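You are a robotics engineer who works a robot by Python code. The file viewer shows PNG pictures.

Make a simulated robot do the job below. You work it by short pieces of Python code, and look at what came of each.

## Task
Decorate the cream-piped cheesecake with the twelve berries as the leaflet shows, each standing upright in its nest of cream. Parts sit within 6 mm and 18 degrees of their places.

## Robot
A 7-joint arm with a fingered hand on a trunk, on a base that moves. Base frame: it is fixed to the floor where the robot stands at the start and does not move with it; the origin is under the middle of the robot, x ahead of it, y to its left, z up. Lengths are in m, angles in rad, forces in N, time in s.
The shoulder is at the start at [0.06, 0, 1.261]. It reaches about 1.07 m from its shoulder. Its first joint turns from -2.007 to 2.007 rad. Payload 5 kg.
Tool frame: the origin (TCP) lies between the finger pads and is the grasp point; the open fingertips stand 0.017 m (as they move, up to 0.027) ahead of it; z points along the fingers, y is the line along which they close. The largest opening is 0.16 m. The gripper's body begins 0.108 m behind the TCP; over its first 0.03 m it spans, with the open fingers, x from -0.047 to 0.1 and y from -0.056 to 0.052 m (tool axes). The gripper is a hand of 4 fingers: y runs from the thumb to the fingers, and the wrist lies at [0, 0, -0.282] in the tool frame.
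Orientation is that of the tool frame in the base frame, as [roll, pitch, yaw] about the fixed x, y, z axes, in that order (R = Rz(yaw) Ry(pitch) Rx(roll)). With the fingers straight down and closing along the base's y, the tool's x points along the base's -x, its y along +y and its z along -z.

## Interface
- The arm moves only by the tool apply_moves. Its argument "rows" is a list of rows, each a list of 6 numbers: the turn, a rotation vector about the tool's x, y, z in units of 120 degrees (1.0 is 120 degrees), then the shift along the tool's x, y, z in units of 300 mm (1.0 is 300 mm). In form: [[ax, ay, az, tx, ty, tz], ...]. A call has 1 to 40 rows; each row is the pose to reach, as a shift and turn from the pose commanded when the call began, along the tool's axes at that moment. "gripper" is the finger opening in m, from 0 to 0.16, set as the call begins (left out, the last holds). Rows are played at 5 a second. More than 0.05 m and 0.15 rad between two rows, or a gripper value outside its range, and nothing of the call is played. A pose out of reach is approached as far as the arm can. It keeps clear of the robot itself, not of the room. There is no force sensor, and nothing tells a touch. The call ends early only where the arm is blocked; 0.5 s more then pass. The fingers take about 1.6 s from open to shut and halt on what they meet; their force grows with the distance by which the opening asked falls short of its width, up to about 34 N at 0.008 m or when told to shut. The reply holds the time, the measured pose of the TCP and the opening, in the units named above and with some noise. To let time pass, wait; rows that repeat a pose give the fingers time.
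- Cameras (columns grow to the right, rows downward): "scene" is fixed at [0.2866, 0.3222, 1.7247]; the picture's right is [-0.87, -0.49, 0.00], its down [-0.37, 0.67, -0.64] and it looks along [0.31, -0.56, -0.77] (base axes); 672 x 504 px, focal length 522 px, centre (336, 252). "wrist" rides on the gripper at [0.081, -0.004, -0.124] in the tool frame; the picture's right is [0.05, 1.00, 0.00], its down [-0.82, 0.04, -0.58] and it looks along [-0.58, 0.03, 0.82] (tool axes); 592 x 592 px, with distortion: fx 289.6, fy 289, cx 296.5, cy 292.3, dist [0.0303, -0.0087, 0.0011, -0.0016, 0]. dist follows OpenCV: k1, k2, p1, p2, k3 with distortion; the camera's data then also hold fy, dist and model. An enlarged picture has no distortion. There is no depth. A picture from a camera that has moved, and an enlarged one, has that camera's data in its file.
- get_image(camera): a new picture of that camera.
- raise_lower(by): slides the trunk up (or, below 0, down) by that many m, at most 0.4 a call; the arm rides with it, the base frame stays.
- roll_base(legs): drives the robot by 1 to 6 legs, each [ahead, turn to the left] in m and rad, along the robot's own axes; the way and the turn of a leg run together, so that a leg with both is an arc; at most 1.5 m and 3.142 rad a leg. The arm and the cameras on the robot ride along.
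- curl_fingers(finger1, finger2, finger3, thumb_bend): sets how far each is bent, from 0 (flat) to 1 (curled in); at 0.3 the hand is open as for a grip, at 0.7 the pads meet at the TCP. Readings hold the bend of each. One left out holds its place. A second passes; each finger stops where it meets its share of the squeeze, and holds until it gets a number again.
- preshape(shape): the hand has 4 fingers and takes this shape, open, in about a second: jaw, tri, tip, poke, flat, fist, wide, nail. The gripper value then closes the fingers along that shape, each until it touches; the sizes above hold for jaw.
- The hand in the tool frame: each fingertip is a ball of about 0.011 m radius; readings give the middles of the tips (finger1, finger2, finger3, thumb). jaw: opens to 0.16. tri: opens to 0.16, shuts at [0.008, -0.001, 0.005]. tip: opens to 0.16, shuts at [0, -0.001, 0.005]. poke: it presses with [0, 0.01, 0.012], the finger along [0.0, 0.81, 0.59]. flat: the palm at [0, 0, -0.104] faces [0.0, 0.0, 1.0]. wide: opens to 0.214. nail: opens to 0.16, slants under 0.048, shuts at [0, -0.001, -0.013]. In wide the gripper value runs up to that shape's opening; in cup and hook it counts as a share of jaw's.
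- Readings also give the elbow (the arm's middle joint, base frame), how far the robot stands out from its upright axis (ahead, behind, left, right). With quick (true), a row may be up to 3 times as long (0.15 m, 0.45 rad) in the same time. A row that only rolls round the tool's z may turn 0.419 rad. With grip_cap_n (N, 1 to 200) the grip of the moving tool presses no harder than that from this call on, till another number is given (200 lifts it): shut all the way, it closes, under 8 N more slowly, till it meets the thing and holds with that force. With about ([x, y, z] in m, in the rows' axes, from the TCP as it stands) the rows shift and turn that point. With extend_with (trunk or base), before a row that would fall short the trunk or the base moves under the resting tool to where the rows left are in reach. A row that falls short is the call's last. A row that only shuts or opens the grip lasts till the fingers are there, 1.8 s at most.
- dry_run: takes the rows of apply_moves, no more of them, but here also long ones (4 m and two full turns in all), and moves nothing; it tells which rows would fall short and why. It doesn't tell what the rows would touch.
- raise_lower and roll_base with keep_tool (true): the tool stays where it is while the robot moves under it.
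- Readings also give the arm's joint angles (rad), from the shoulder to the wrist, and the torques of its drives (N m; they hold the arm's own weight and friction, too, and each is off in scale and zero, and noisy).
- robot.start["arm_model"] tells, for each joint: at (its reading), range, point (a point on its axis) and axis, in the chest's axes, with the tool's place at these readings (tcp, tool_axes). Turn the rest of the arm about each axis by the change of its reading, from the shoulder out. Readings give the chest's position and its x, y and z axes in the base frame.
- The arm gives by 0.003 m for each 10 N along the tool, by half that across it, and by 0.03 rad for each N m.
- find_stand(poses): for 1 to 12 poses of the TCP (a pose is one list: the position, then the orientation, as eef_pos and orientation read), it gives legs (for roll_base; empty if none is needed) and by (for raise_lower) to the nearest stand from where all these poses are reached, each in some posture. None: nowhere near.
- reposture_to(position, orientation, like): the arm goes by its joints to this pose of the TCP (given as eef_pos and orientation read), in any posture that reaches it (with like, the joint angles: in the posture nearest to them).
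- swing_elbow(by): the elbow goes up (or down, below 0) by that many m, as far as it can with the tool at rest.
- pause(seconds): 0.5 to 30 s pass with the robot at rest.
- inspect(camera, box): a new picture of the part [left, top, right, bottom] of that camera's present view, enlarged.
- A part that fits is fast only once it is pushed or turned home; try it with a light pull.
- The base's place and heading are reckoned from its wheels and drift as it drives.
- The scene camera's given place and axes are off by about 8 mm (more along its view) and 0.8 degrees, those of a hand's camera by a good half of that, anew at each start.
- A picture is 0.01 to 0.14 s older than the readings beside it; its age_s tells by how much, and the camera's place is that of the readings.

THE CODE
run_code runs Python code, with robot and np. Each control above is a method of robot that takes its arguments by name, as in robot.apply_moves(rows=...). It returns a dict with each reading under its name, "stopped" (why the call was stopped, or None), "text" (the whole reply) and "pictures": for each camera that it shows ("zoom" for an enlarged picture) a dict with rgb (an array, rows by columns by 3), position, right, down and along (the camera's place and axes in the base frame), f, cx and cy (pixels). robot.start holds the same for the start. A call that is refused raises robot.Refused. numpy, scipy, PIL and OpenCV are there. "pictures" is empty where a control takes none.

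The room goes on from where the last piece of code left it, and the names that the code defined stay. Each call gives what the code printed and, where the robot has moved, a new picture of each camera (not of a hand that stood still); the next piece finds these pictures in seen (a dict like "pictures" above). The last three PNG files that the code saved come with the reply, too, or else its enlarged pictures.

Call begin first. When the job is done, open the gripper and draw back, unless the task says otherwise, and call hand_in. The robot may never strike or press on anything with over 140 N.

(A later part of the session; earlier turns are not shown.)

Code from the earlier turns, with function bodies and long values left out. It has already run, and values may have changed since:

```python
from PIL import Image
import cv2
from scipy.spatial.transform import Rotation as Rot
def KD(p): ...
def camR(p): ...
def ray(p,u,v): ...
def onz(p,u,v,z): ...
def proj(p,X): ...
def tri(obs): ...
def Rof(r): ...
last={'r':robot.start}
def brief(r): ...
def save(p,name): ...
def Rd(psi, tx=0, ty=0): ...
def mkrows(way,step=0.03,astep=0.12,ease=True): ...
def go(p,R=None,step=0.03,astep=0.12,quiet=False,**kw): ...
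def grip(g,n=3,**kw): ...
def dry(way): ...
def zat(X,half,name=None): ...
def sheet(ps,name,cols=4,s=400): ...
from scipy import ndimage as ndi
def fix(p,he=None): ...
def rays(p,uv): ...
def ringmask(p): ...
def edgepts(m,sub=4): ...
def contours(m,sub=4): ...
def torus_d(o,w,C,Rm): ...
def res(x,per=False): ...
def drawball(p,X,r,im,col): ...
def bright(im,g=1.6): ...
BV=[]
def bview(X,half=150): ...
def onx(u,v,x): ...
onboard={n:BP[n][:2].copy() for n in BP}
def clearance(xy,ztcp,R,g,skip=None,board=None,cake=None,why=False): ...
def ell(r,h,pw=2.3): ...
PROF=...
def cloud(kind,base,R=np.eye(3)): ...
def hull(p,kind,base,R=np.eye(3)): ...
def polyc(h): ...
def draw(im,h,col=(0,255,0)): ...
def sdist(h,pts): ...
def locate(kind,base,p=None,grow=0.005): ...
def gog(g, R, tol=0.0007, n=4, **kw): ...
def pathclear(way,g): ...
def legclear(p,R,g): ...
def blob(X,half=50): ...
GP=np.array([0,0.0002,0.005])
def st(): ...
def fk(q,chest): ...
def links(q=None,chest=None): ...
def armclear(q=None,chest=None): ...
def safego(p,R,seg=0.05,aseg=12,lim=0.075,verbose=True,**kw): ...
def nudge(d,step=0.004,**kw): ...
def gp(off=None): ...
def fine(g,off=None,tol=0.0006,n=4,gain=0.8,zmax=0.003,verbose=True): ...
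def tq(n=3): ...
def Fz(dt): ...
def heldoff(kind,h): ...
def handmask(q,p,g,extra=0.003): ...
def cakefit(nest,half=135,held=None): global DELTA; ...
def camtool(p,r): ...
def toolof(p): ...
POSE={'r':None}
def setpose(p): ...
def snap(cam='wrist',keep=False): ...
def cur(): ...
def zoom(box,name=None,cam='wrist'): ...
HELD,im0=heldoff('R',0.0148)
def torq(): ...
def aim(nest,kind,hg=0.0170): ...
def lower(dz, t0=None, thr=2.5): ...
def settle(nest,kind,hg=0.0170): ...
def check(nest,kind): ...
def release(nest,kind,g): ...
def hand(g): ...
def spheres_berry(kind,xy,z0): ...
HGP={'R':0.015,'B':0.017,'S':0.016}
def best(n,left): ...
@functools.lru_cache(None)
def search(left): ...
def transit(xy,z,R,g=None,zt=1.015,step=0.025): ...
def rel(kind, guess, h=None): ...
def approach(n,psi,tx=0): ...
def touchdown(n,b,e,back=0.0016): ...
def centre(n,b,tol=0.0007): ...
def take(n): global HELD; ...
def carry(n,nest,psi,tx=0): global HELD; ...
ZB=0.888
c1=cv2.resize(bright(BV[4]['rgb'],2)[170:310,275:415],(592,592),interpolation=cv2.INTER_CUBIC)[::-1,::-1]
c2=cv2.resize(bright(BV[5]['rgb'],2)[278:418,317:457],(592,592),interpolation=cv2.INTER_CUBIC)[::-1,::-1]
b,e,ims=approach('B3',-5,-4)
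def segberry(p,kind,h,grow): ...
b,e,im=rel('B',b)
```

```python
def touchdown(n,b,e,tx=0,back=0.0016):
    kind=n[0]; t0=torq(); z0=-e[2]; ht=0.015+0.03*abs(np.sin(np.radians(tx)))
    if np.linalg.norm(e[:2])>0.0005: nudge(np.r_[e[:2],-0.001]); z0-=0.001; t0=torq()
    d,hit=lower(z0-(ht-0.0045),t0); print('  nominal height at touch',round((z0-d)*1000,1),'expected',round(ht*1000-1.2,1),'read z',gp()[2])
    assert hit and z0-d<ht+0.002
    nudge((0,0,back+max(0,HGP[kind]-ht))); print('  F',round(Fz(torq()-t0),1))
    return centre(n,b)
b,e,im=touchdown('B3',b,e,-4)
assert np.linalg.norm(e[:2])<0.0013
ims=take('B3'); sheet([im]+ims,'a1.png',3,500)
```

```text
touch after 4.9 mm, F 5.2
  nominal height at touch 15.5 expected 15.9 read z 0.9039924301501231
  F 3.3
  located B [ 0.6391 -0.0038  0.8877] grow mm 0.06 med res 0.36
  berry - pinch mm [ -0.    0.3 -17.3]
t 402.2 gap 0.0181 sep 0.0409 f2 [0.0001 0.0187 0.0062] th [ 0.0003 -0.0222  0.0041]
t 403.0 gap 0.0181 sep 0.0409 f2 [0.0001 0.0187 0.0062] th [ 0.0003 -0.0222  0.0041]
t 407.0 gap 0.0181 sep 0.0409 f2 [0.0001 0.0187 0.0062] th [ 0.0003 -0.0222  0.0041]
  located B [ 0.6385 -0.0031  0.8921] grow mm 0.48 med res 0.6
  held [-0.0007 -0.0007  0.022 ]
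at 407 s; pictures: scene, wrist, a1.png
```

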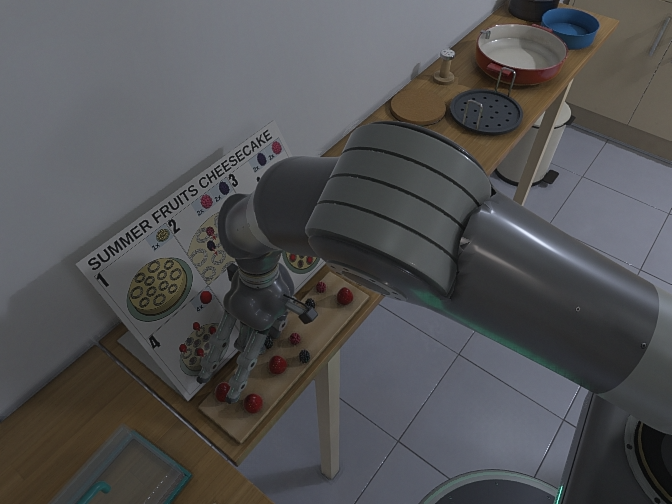

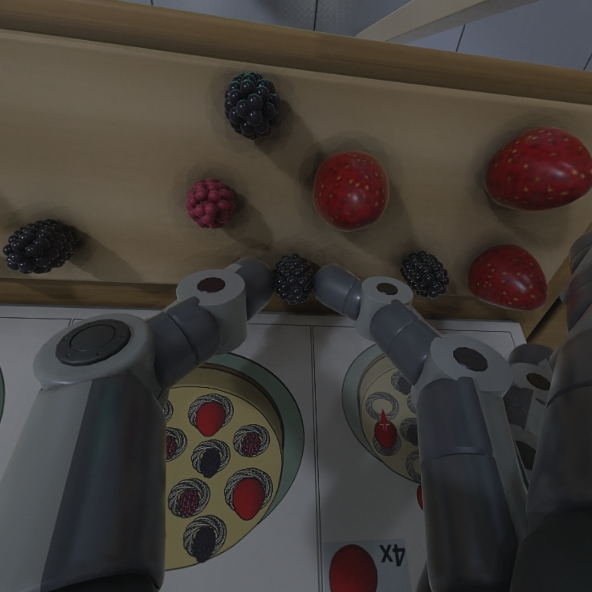

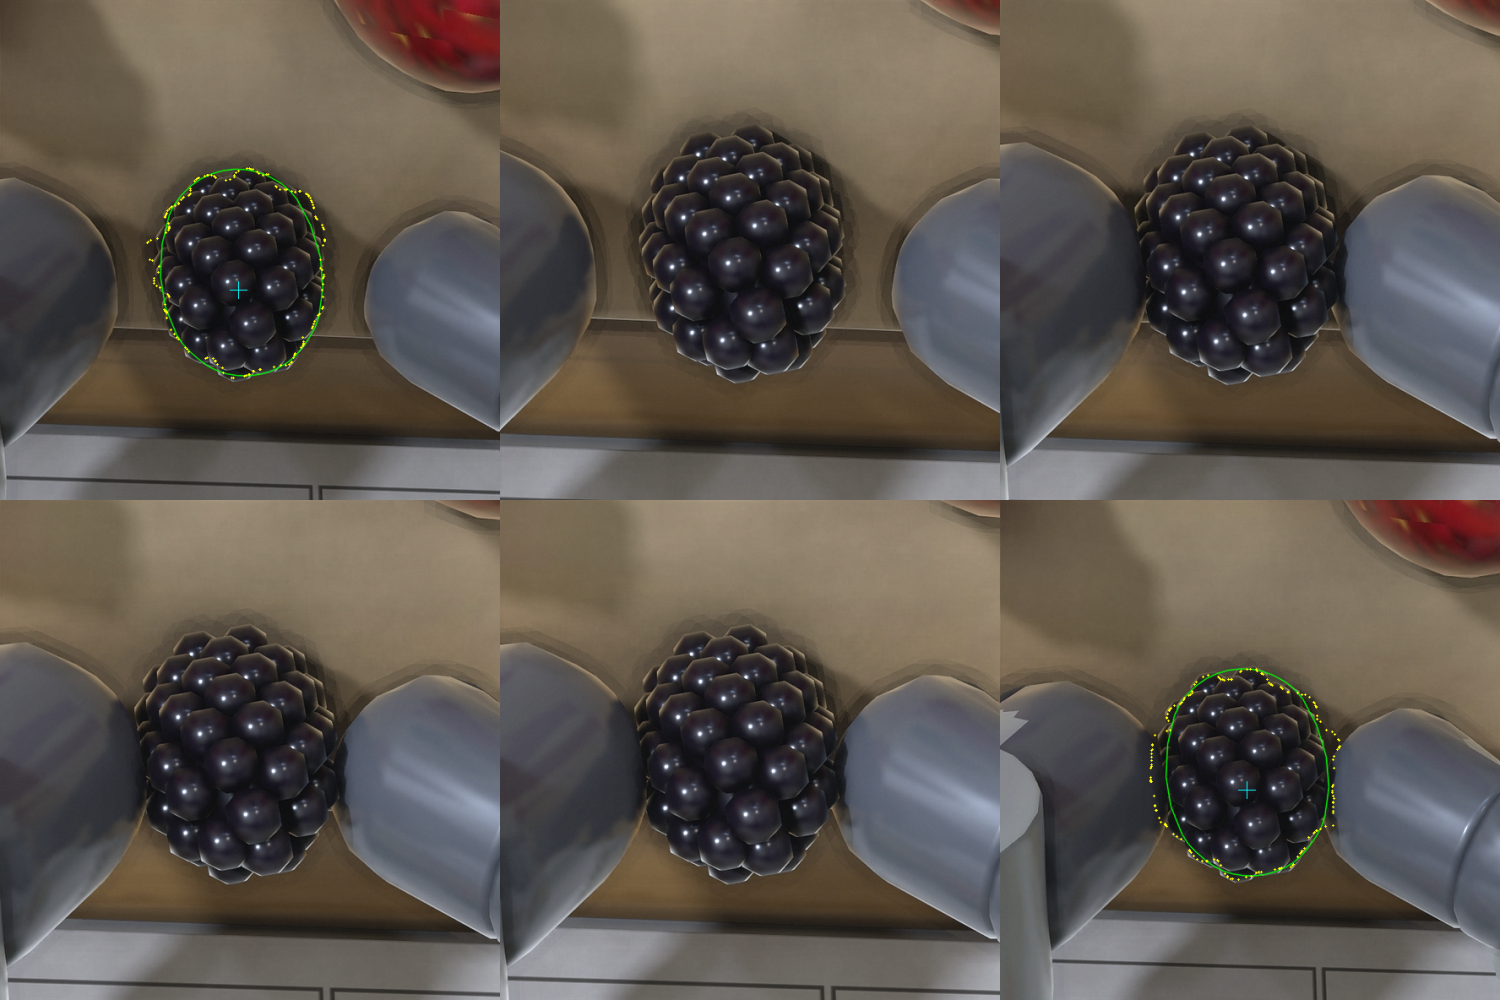

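```python
im=carry('B3','iBR',38,-4)
ims=settle('iBR','B',hg=0.018); sheet([im]+ims[1:],'a1.png',3,592)
```

```text
iBR (np.float64(0.018046239145390372), 'iBL')
t 408.5 gap 0.0181 sep 0.0409 f2 [0.0001 0.0187 0.0062] th [ 0.0003 -0.0222  0.0041]
  path (np.float64(0.0301), 'S2') every row is in reach
  t 418.9 gap 0.0181 sep 0.0409 f2 [0.0001 0.0187 0.0062] th [ 0.0003 -0.0222  0.0041] [0.3676, -0.2387, 1.3] [0.614, 1.431, -0.387, 0.318, -2.178, -1.791, 0.724] 1.2807
  located B [ 0.6602 -0.472   0.9701] grow mm 0.14 med res 0.34
  held [-0.0013 -0.0012  0.0219]
  cake delta mm [ 0.4 -1.4  0.9] rot deg [-0.33  0.38  0.01] n 1278 med 0.15
  to go mm [ -0.3  -2.8 -34.9] base above ring centre 35.9
  cake delta mm [-0.2 -0.5  1.1] rot deg [-0.37  0.29 -0.05] n 1067 med 0.14
  to go mm [  1.4   0.1 -14.1] base above ring centre 15.1
  cake delta mm [-0.1 -0.7  1.8] rot deg [-0.27  0.29  0.05] n 1031 med 0.16
  to go mm [ 1.3  0.  -5.8] base above ring centre 6.8
  cake delta mm [-0.1 -0.5  1.9] rot deg [-0.31  0.28  0.04] n 1033 med 0.15
  to go mm [ 1.4  0.1 -5.9] base above ring centre 6.9
  no touch, F 0.3
  cake delta mm [ 0.2 -1.3  0.8] rot deg [-0.37  0.25 -0.07] n 1013 med 0.17
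  to go mm [ 1.4  0.7 -0. ] base above ring centre 1.0
t 425.2 gap 0.0181 sep 0.0409 f2 [0.0001 0.0187 0.0062] th [ 0.0003 -0.0222  0.0041]
at 425 s; pictures: scene, wrist, a1.png
```

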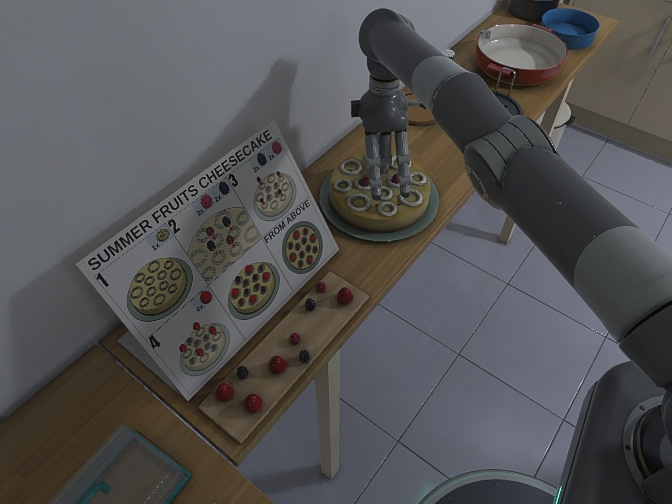

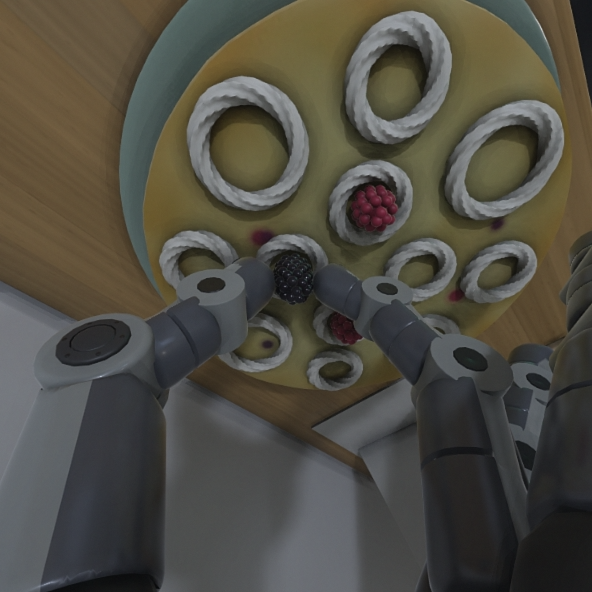

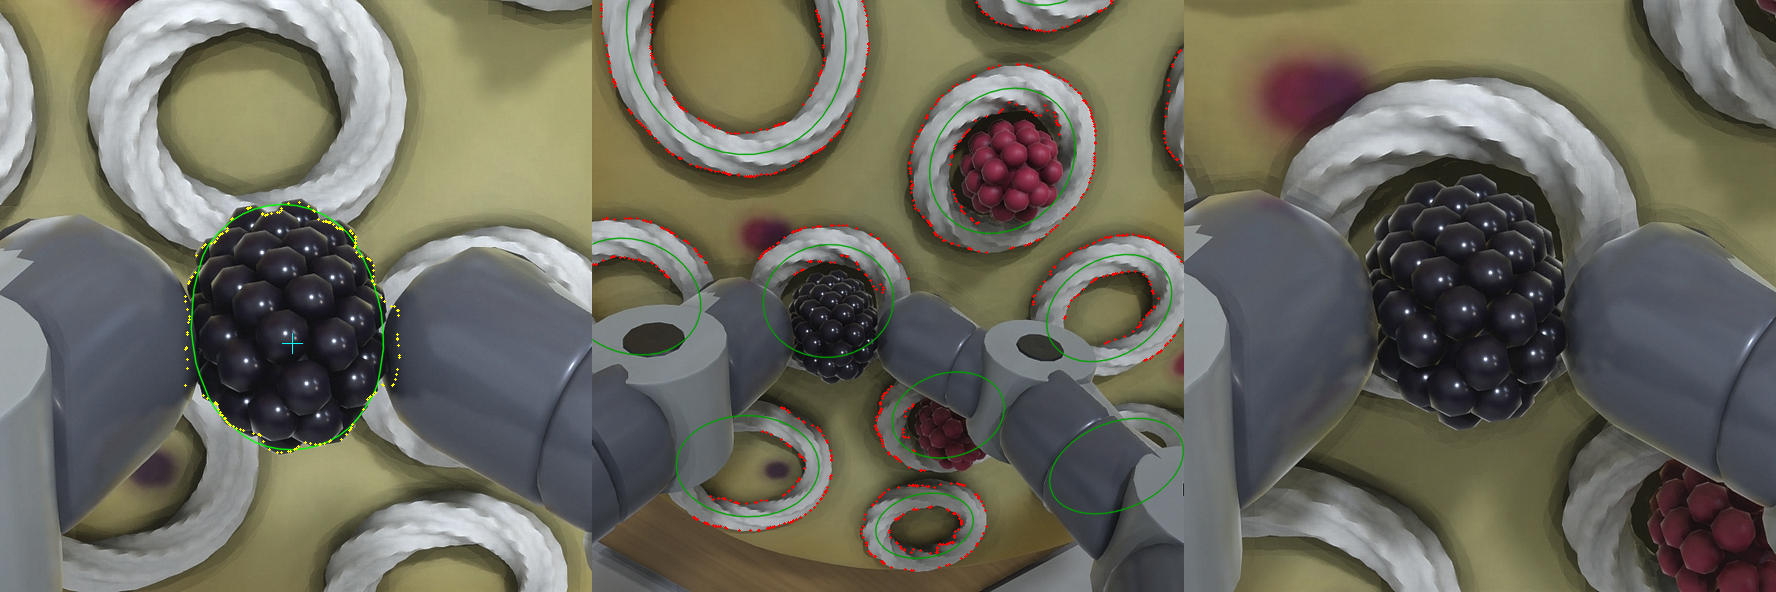

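```python
ims=release('iBR','B',0.028); sheet(ims,'a1.png',3,592)
```

```text
t 426.8 gap 0.0270 sep 0.0503 f2 [-0.0005  0.0239  0.0068] th [ 0.0001 -0.0264  0.0042]
  cake delta mm [ 0.6 -2.   1.5] rot deg [-0.23  0.39  0.  ] n 1320 med 0.14
  located B [ 0.6584 -0.4773  0.9305] grow mm 1.48 med res 0.3
  iBR offset from nest centre mm [-1.6 -1.9]
at 430 s; pictures: scene, wrist, a1.png
```

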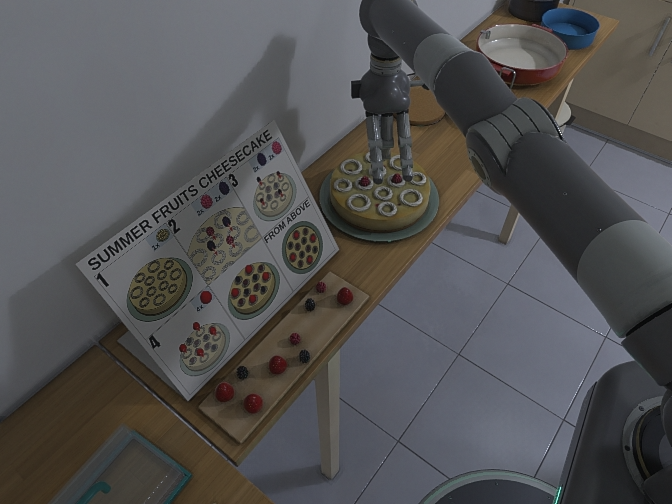

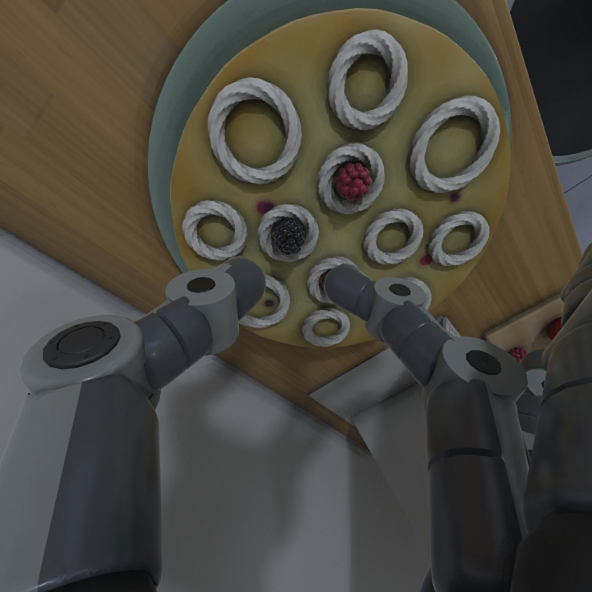

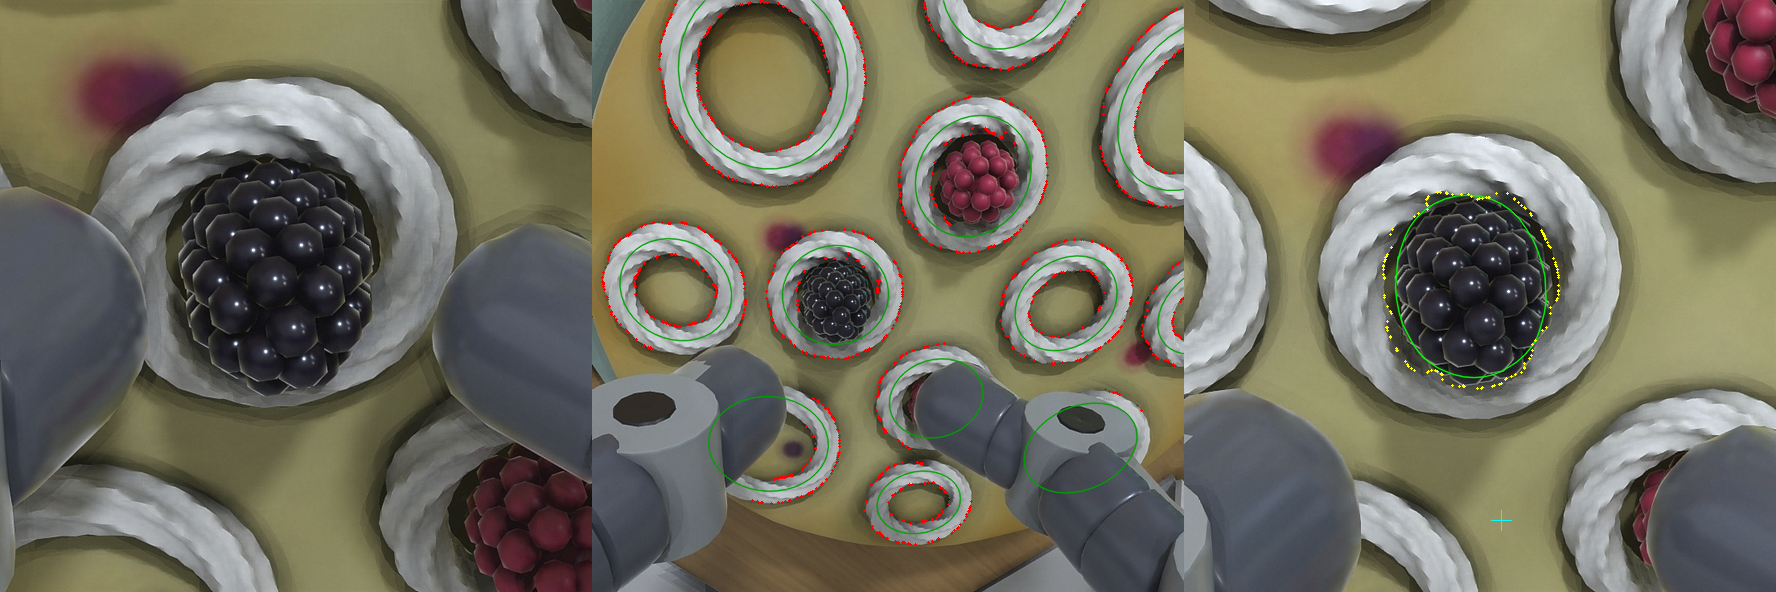

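```python
p,Rc=cur(); go(np.r_[p[:2],1.04],Rc,quiet=True); go((0.55,-0.40,1.06),Rd(35),quiet=True)
r=robot.roll_base(legs=[[0,-0.7],[0.11,0]],keep_tool=True); last['r']=r; print(r['text'])
```

```text
t: 441.1
eef_pos: [0.5442, -0.4099, 1.0614]
orientation: [3.14, -0.004, -2.553]
finger_gap: 0.0274
shape: tip
bend: [0.03, 0.63, 0.01, 0.63]
fingertips: [[0.0299, 0.122, -0.012], [-0.0005, 0.0239, 0.0068], [-0.0297, 0.1259, -0.015], [0.0001, -0.0264, 0.0042]]
joint angles: [-0.464, 0.513, -0.449, 1.911, -2.599, -0.915, 0.358]
joint torques: [1.58, -26.13, -2.41, -9.42, 0.04, -0.22, 0.11]
elbow: [0.3372, -0.1847, 1.5944]
trunk travel left (down, up): [-0.885, 0.105]
robot x, y, heading: [0.0836, -0.071, -0.714]
stands out: [0.65, 0.302, 0.345, 0.345]
chest position: [0.0835, -0.0732, 1.275]
chest axes: [[0.7546, -0.6562, -0.0004], [0.6562, 0.7546, -0.0002], [0.0005, -0.0001, 1.0]]
at 441 s; pictures: scene, wrist
```

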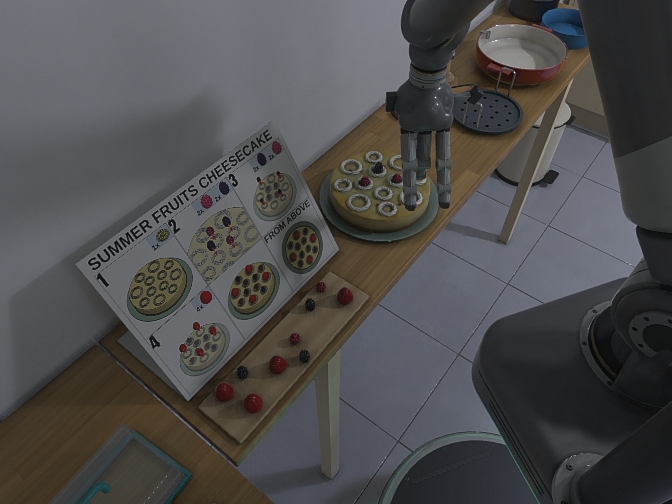

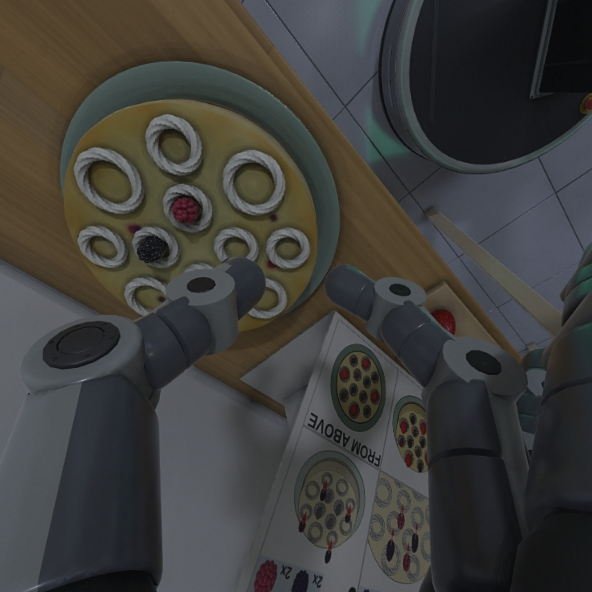

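```python
go((0.62,-0.46,1.01),Rd(35),quiet=True); DELTA=np.zeros(3)
im=cakefit('iFR'); im=cakefit('iFR'); d1=DELTA.copy()
transit((0.61,0.03),1.0,Rd(35))
ims=[im]; dd=[]
for n in ('R4','S2','B2'):
    bb,i2=locate(n[0],np.r_[onboard[n]+d1[:2],ZB],grow=0.008); dd.append(bb[:2]-onboard[n]); print(n,np.round(dd[-1]*1000,1)); ims.append(i2)
sheet(ims,'a1.png',4,450)
```

```text
cake delta mm [-2.4 -2.   0.4] rot deg [ 1.25 -0.99 -1.33] n 924 med 1.36
  cake delta mm [-5.7 -1.3  3.5] rot deg [-0.42  2.06 -0.02] n 917 med 1.31
  path (np.float64(0.04), 'iBR') every row is in reach
  t 449.2 gap 0.0274 sep 0.0503 f2 [-0.0005  0.0239  0.0068] th [ 0.0001 -0.0264  0.0042] [0.3401, 0.0266, 1.571] [-1.375, 0.621, -0.457, 1.951, -2.498, -0.771, 1.079] 1.2753
  located R [ 0.6012 -0.0472  0.888 ] grow mm 0.0 med res 0.27
R4 [ 1.1 -9.9]
  located S [0.5974 0.0126 0.888 ] grow mm -1.16 med res 0.27
S2 [  0.3 -10.4]
  located B [ 0.5667 -0.0241  0.888 ] grow mm 0.74 med res 0.38
B2 [-0.5 -8.2]
at 449 s; pictures: scene, wrist, a1.png
```

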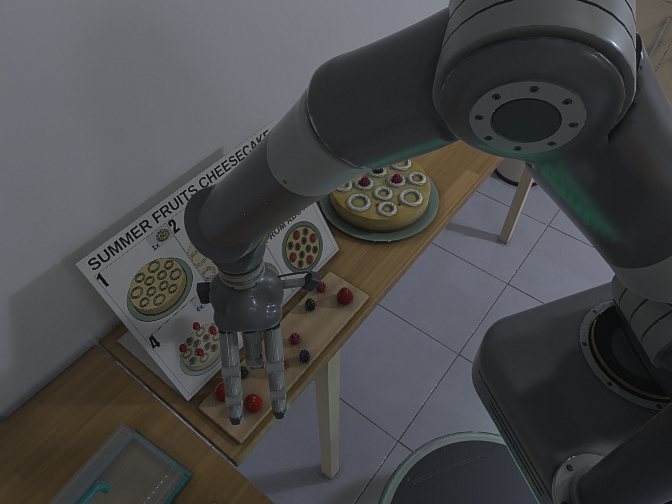

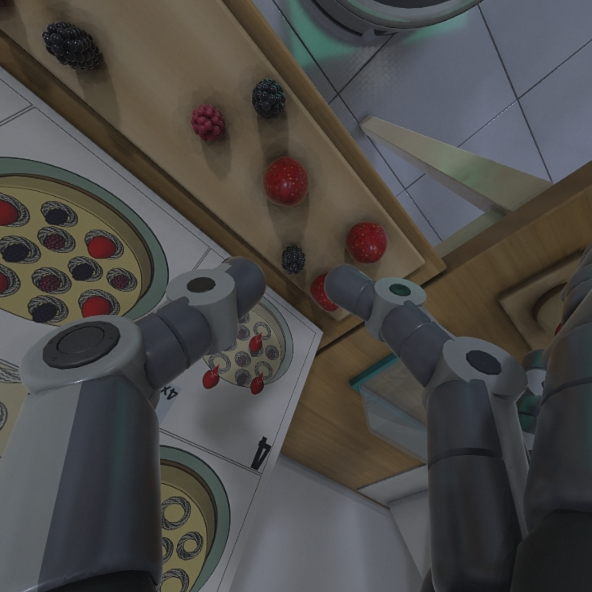

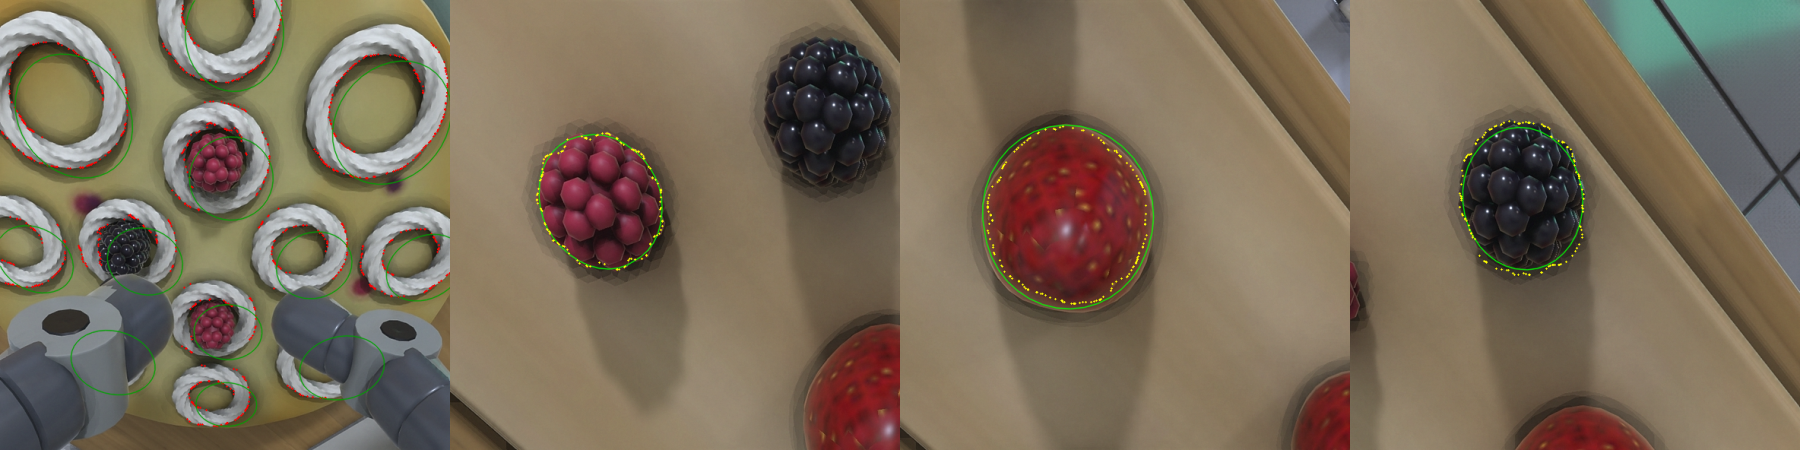

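```python
DR={'th':np.radians(1.05),'t':np.zeros(3),'c':np.array([0.083,-0.072,0])}
def setpose(p):
    Rz=Rot.from_euler('z',DR['th']).as_matrix()
    p['position']=Rz@(np.array(p['position'])-DR['c'])+DR['c']+DR['t']
    for k in('right','down','along'): p[k]=Rz@np.array(p[k])
    p['tp'],p['tR']=toolof(p); POSE['r']=last['r']; POSE['p']=(p['tp'],p['tR'])
snap()
for n in ('R4','S2','B2','S3','B4'):
    bb,i2=locate(n[0],np.r_[onboard[n],ZB],grow=0.005); print(n,np.round((bb[:2]-onboard[n])*1000,1))
transit((0.62,-0.46),1.01,Rd(35)); DELTA=np.zeros(3)
im=cakefit('iFR'); im=cakefit('iFR'); Image.fromarray(im).save('a1.png')
```

```text
located R [ 0.6007 -0.0377  0.888 ] grow mm -0.02 med res 0.24
R4 [ 0.6 -0.4]
  located S [0.5957 0.022  0.888 ] grow mm -1.13 med res 0.28
S2 [-1.4 -1. ]
  located B [ 0.5657 -0.0151  0.888 ] grow mm 0.94 med res 0.32
B2 [-1.4  0.8]
  located S [0.5903 0.1003 0.888 ] grow mm -0.39 med res 0.22
S3 [-1.4  0.3]
  located B [0.6404 0.0658 0.888 ] grow mm 0.05 med res 0.27
B4 [-0.4  0.4]
  path (np.float64(0.0445), 'iBR') every row is in reach
  t 456.3 gap 0.0274 sep 0.0503 f2 [-0.0005  0.0239  0.0068] th [ 0.0001 -0.0264  0.0042] [0.4136, -0.215, 1.5193] [-0.435, 0.808, -0.504, 1.585, -2.395, -1.023, 0.291] 1.2752
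  cake delta mm [-1.6 -0.6  1.6] rot deg [-0.38  0.23  0.14] n 1413 med 0.14
  cake delta mm [-1.6 -0.6  1.6] rot deg [-0.4   0.24  0.13] n 1403 med 0.14
at 456 s; pictures: scene, wrist, a1.png
```

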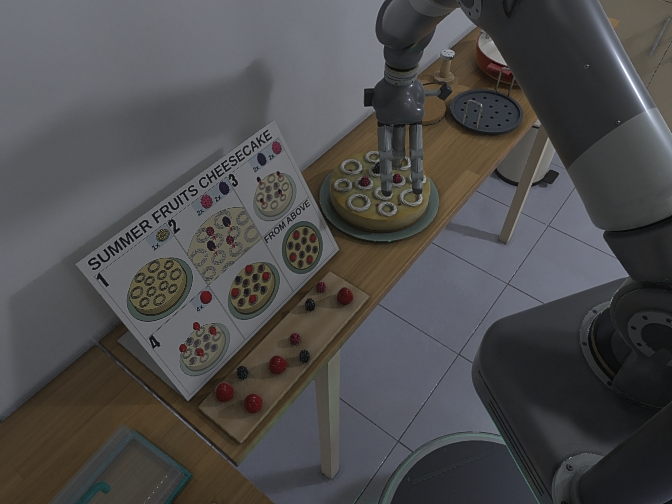

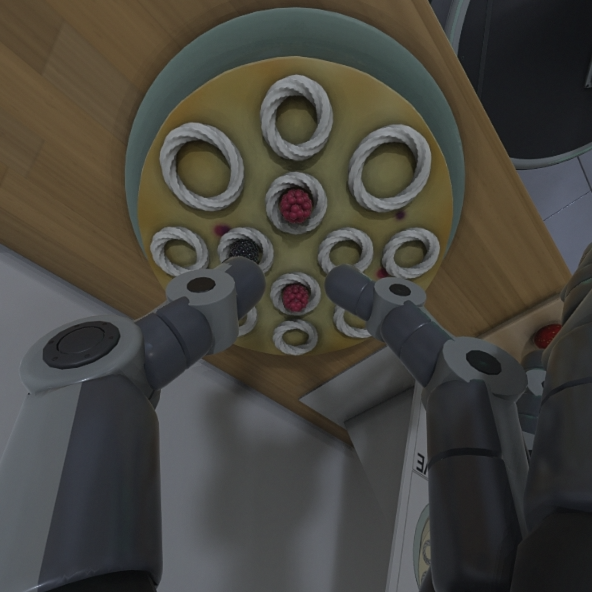

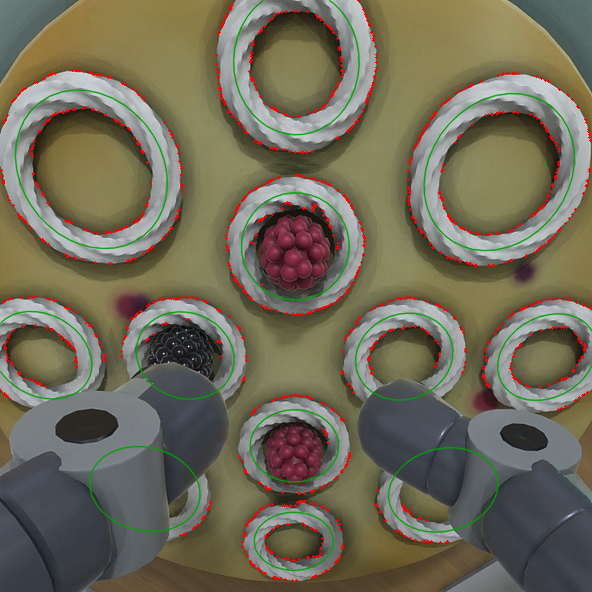

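```python
DR['t']=np.array([0.0012,0,0]); snap()
_cf=cakefit
def aim(nest,kind,hg=0.0170):
    im=cakefit(nest,held=kind); p,q,Rr,tgt=cakefit.last
    assert np.abs(DELTA).max()<0.005 and Rot.from_matrix(Rr).magnitude()<0.02
    B=p['tp']+p['tR']@HELD; G=p['tp']+p['tR']@GP; T=tgt+DELTA
    e=np.r_[(T-B)[:2],T[2]+hg-G[2]]
    print('  to go mm',np.round(e*1000,1),'base above ring centre',round((B[2]-T[2])*1000,1)); return e,im
for tx in (-4,0,3,5):
    print(tx,[(p,)+tuple((lambda c:(round(float(c[0])*1000,1),c[1]))(clearance(onboard['B4'],ZB+0.0215,Rd(p,tx),0.028,'B4',why=True))) for p in (-10,10,25,35,45,95,100,105,110,115,120)])
```

```text
-4 [(-10, -13.1, 'S4'), (10, -9.4, 'S4'), (25, -2.2, 'S4'), (35, 2.4, 'S4'), (45, -0.2, 'S3'), (95, -2.7, 'leaf'), (100, -1.3, 'leaf'), (105, 0.5, 'leaf'), (110, 2.8, 'leaf'), (115, 4.0, 'S2'), (120, 0.6, 'B2')]
0 [(-10, -15.1, 'S4'), (10, -11.0, 'S4'), (25, -2.9, 'S4'), (35, 1.7, 'S3'), (45, -2.7, 'S3'), (95, 2.6, 'leaf'), (100, 4.0, 'leaf'), (105, 5.7, 'leaf'), (110, 4.7, 'S2'), (115, 0.8, 'B2'), (120, -4.9, 'B2')]
3 [(-10, -16.8, 'S4'), (10, -12.2, 'S4'), (25, -3.6, 'S4'), (35, 0.3, 'S3'), (45, -4.4, 'S3'), (95, 6.7, 'leaf'), (100, 8.0, 'leaf'), (105, 6.8, 'S2'), (110, 3.6, 'S2'), (115, -1.6, 'B2'), (120, -8.3, 'B2')]
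5 [(-10, -17.7, 'S4'), (10, -12.8, 'S4'), (25, -4.1, 'S4'), (35, -0.5, 'S3'), (45, -5.4, 'S3'), (95, 9.5, 'leaf'), (100, 9.7, 'S2'), (105, 6.2, 'S2'), (110, 2.9, 'S2'), (115, -2.4, 'B2'), (120, -9.5, 'B2')]
at 456 s; pictures: none, as the robot has not moved
```

```python
b,e,ims=approach('B4',105,0); sheet(ims,'a1.png',3,592)
z=zoom([180,300,300,420],'a2.png',cam='scene')
```

```text
B4 (np.float64(0.004572573150080313), 'leaf')
  path (np.float64(0.0402), 'iBR') every row is in reach
  t 465.1 gap 0.0274 sep 0.0503 f2 [-0.0005  0.0239  0.0068] th [ 0.0001 -0.0264  0.0042] [0.3795, 0.0462, 1.5249] [-1.335, 0.777, -0.382, 1.824, -2.489, -0.73, -0.101] 1.2756
  located B [0.642  0.0651 0.888 ] grow mm 0.3 med res 0.27
  berry - pinch mm [  2.7  -3.3 -54.4]
  located B [0.6405 0.0647 0.888 ] grow mm 0.4 med res 0.32
  berry - pinch mm [ -1.3   1.1 -34.9]
  located B [0.6409 0.0649 0.888 ] grow mm 0.41 med res 0.37
  berry - pinch mm [  0.4  -0.1 -21.6]
t 467.4 gap 0.0274 sep 0.0503 f2 [-0.0005  0.0239  0.0068] th [ 0.0001 -0.0264  0.0042]
at 467 s; pictures: scene, wrist, a1.png, a2.png
```

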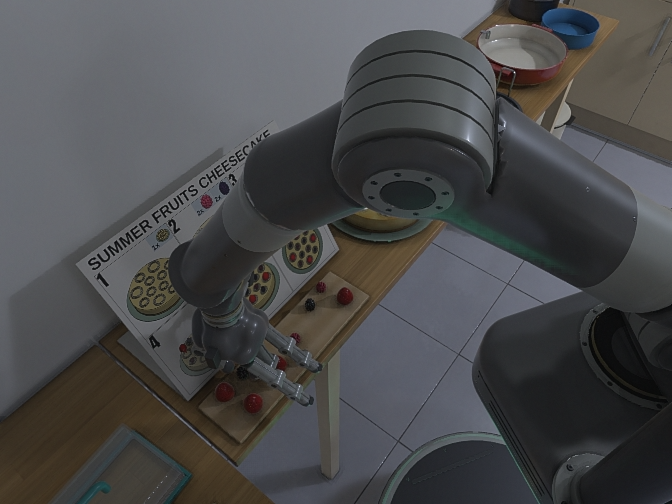

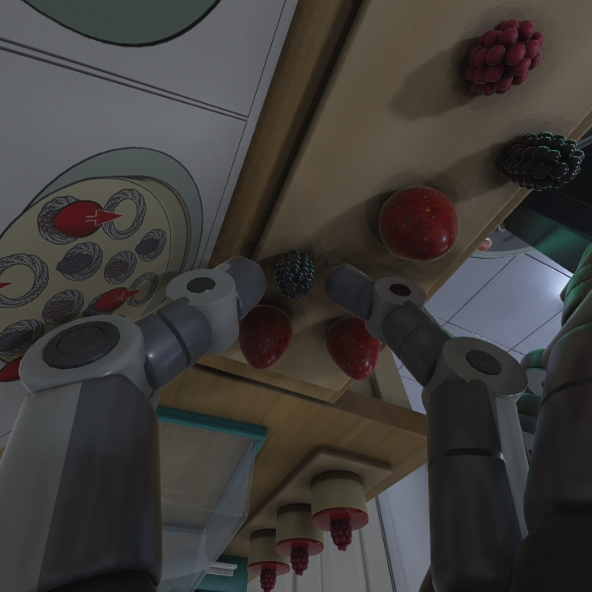

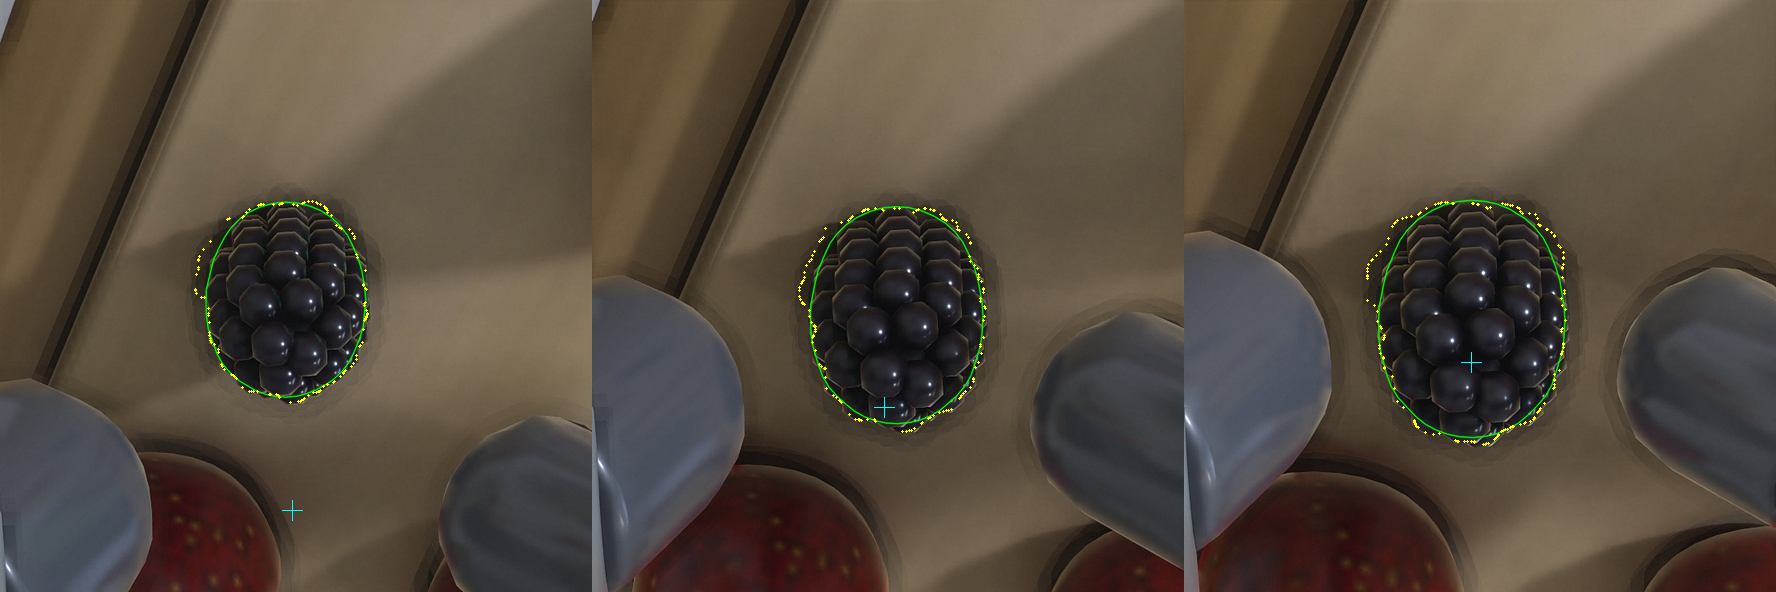

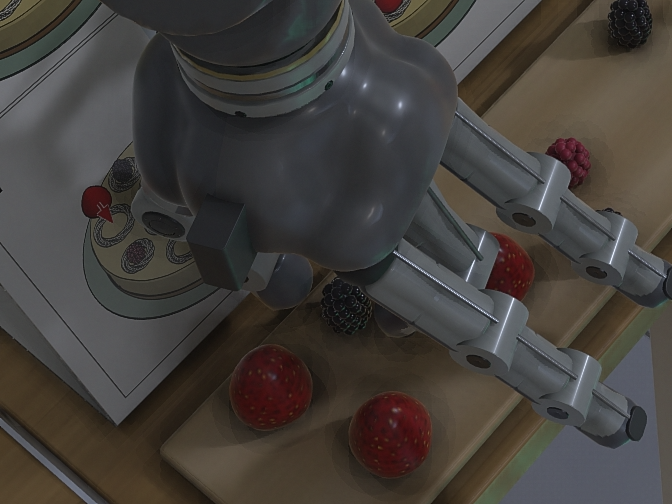

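```python
b,e,im=touchdown('B4',b,e,0)
assert np.linalg.norm(e[:2])<0.0013
ims=take('B4'); sheet([im]+ims,'a1.png',3,400)
```

```text
touch after 10.1 mm, F 3.5
  nominal height at touch 11.5 expected 13.8 read z 0.9021713896057637
  F -1.3
  located B [0.6415 0.0664 0.8843] grow mm 0.71 med res 0.42
  berry - pinch mm [  0.    1.4 -17.3]
  located B [0.6415 0.0657 0.8866] grow mm 0.72 med res 0.4
  berry - pinch mm [  0.9  -0.  -17.3]
t 474.6 gap 0.0169 sep 0.0403 f2 [-0.0005  0.0181  0.0055] th [ 0.     -0.0222  0.0042]
t 475.5 gap 0.0169 sep 0.0403 f2 [-0.0005  0.0181  0.0055] th [ 0.     -0.0222  0.0042]
t 479.5 gap 0.0169 sep 0.0403 f2 [-0.0005  0.0181  0.0055] th [ 0.     -0.0222  0.0042]
  located B [0.642  0.0657 0.8909] grow mm 1.02 med res 0.43
  held [-0.0005 -0.      0.022 ]
at 479 s; pictures: scene, wrist, a1.png
```

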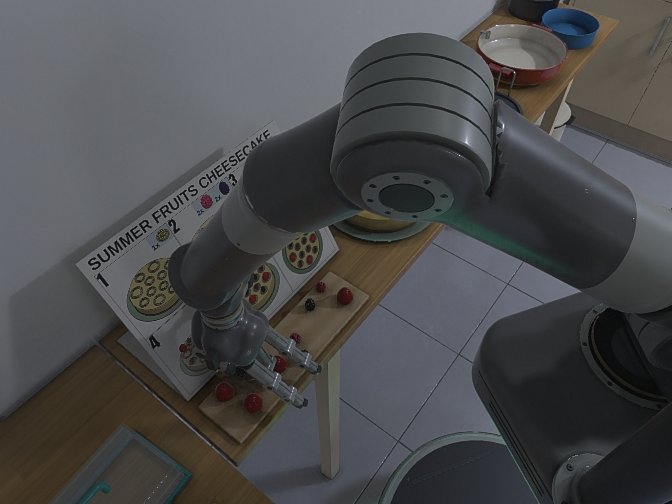

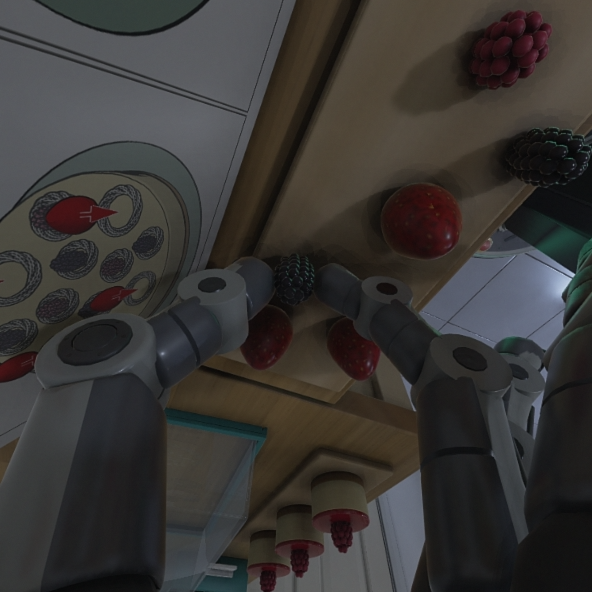

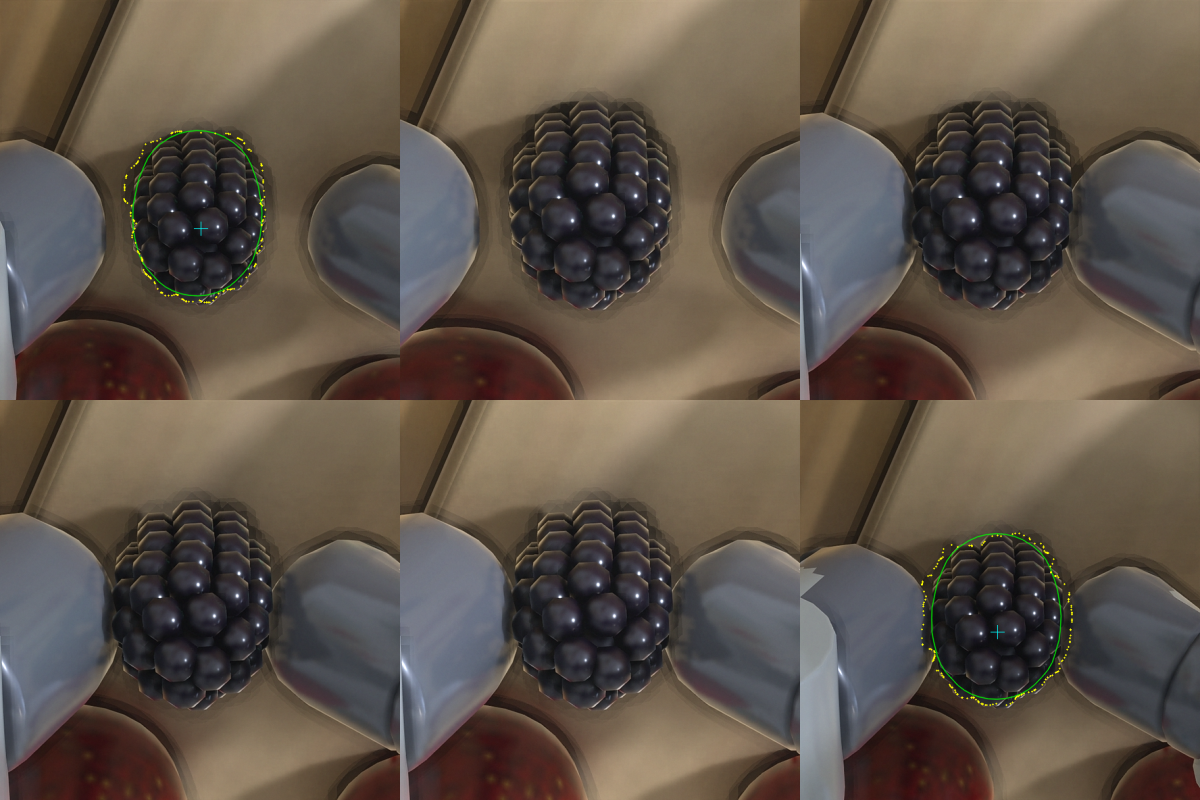

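```python
im=carry('B4','iFL',36,0)
ims=settle('iFL','B',hg=0.0168); sheet([im]+ims[1:],'a1.png',3,592)
```

```text
iFL (np.float64(0.01476259864860425), 'iFR')
t 480.8 gap 0.0170 sep 0.0403 f2 [-0.0005  0.0181  0.0055] th [ 0.     -0.0222  0.0042]
  path (np.float64(0.019), 'leaf') every row is in reach
  t 490.4 gap 0.0170 sep 0.0403 f2 [-0.0005  0.0181  0.0055] th [ 0.     -0.0222  0.0042] [0.4341, -0.164, 1.5068] [-0.627, 0.841, -0.679, 1.703, -2.199, -0.995, 0.157] 1.275
  located B [ 0.6142 -0.4175  0.9692] grow mm 0.4 med res 0.36
  held [-0.0015  0.      0.022 ]
  cake delta mm [ 0.9 -2.3  0.9] rot deg [-0.38  0.15  0.09] n 1069 med 0.14
  to go mm [  1.6  -1.6 -35.2] base above ring centre 35.0
  cake delta mm [ 2.1 -0.6  0.1] rot deg [-0.52  0.01  0.04] n 982 med 0.13
  to go mm [  0.1  -1.6 -15.1] base above ring centre 14.9
  cake delta mm [ 0.7 -1.9  1.4] rot deg [-0.43  0.1   0.12] n 977 med 0.16
  to go mm [-0.2  0.5 -5. ] base above ring centre 4.8
  cake delta mm [ 0.8 -1.8  1.2] rot deg [-0.4   0.09  0.12] n 961 med 0.15
  to go mm [-0.2  0.4 -5.3] base above ring centre 5.1
  touch after 5.3 mm, F 3.3
  cake delta mm [ 1.7 -0.9  1.1] rot deg [-0.26  0.1   0.13] n 947 med 0.16
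  to go mm [-0.3 -0.4  0.8] base above ring centre -1.0
t 495.2 gap 0.0171 sep 0.0403 f2 [-0.0005  0.0181  0.0055] th [ 0.     -0.0222  0.0042]
at 495 s; pictures: scene, wrist, a1.png
```

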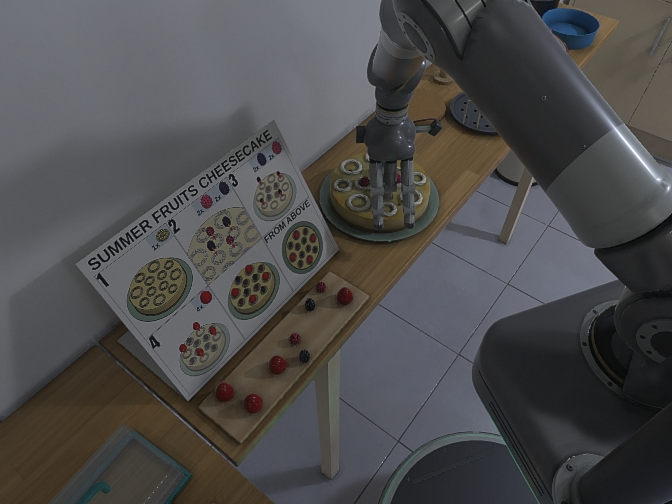

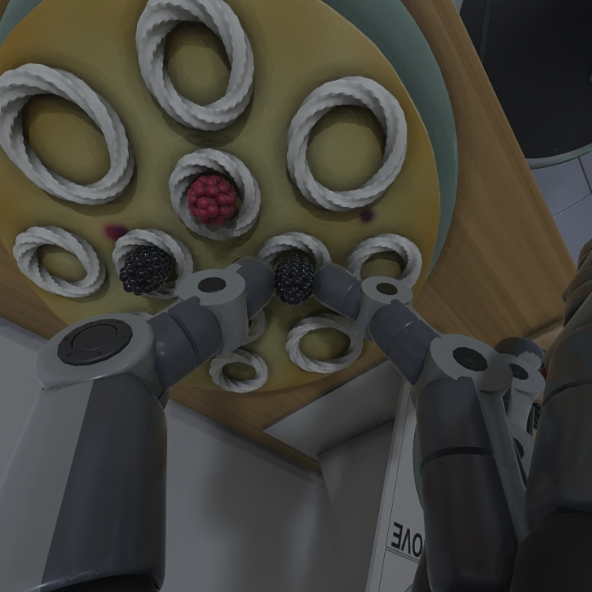

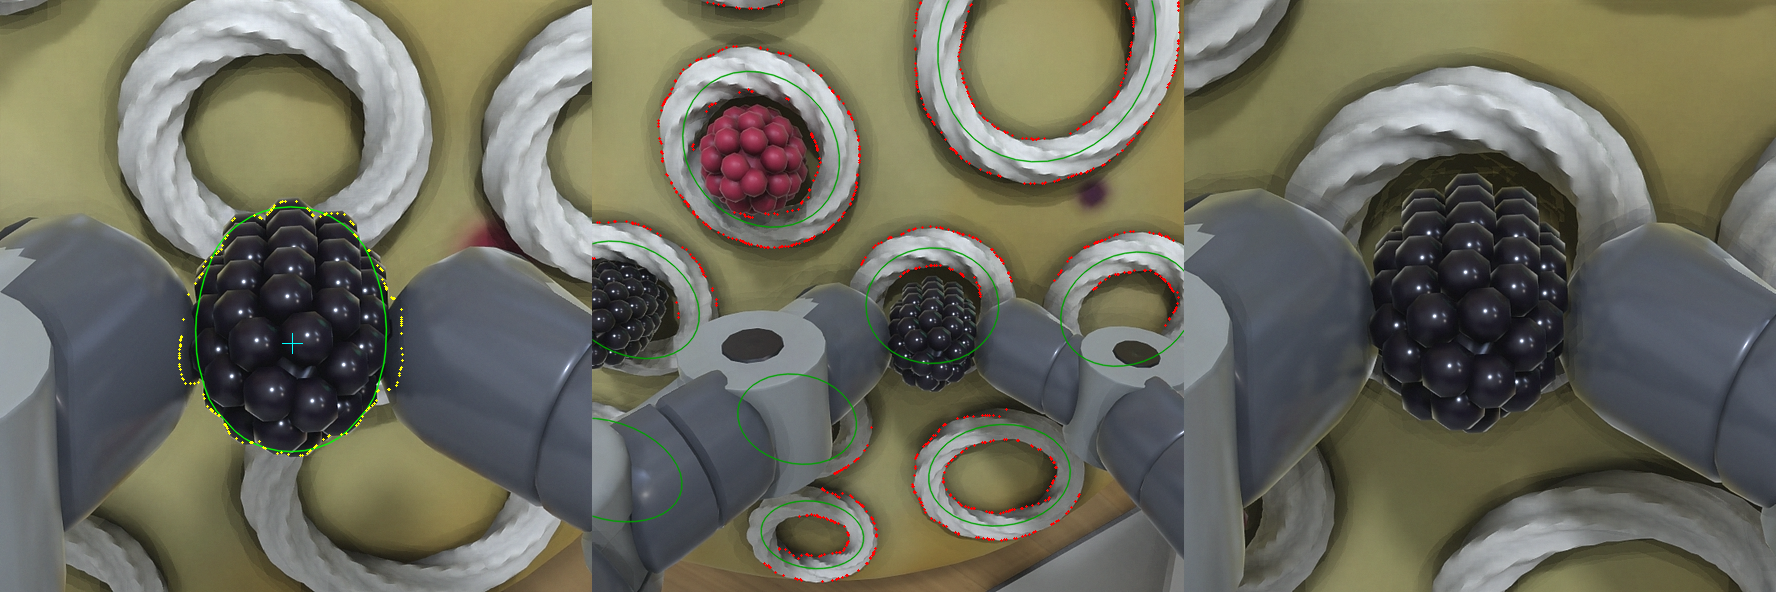

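```python
nudge((0,0,0.0013))
ims=release('iFL','B',0.028)
b,e,ims2=approach('R4',115,0); sheet([ims[0],ims[1],ims2[2]],'a1.png',3,592)
z=zoom([335,145,425,215],'a2.png',cam='scene')
```

```text
t 497.3 gap 0.0267 sep 0.0512 f2 [-0.0009  0.0247  0.0071] th [-0.0003 -0.0265  0.0035]
  cake delta mm [ 1.1 -1.6  1.2] rot deg [-0.44  0.11  0.12] n 1179 med 0.14
  located B [ 0.6148 -0.4194  0.9302] grow mm 1.55 med res 0.33
  iFL offset from nest centre mm [-1.1 -1.1]
R4 (np.float64(0.012753473143191389), 'B2')
  path (np.float64(0.0358), 'iFL') every row is in reach
  t 506.2 gap 0.0268 sep 0.0512 f2 [-0.0009  0.0247  0.0071] th [-0.0003 -0.0265  0.0035] [0.3764, -0.0024, 1.5544] [-1.194, 0.682, -0.401, 2.035, -2.466, -0.607, -0.567] 1.2756
  located R [ 0.5986 -0.0368  0.888 ] grow mm 0.11 med res 0.2
  berry - pinch mm [ -0.8  -0.6 -56.3]
  located R [ 0.5993 -0.0358  0.888 ] grow mm 0.05 med res 0.24
  berry - pinch mm [ -0.2   0.2 -33.7]
  located R [ 0.5988 -0.0368  0.888 ] grow mm -0.08 med res 0.23
  berry - pinch mm [  0.3  -1.3 -20.8]
t 508.4 gap 0.0268 sep 0.0512 f2 [-0.0009  0.0247  0.0071] th [-0.0003 -0.0265  0.0035]
at 508 s; pictures: scene, wrist, a1.png, a2.png
```

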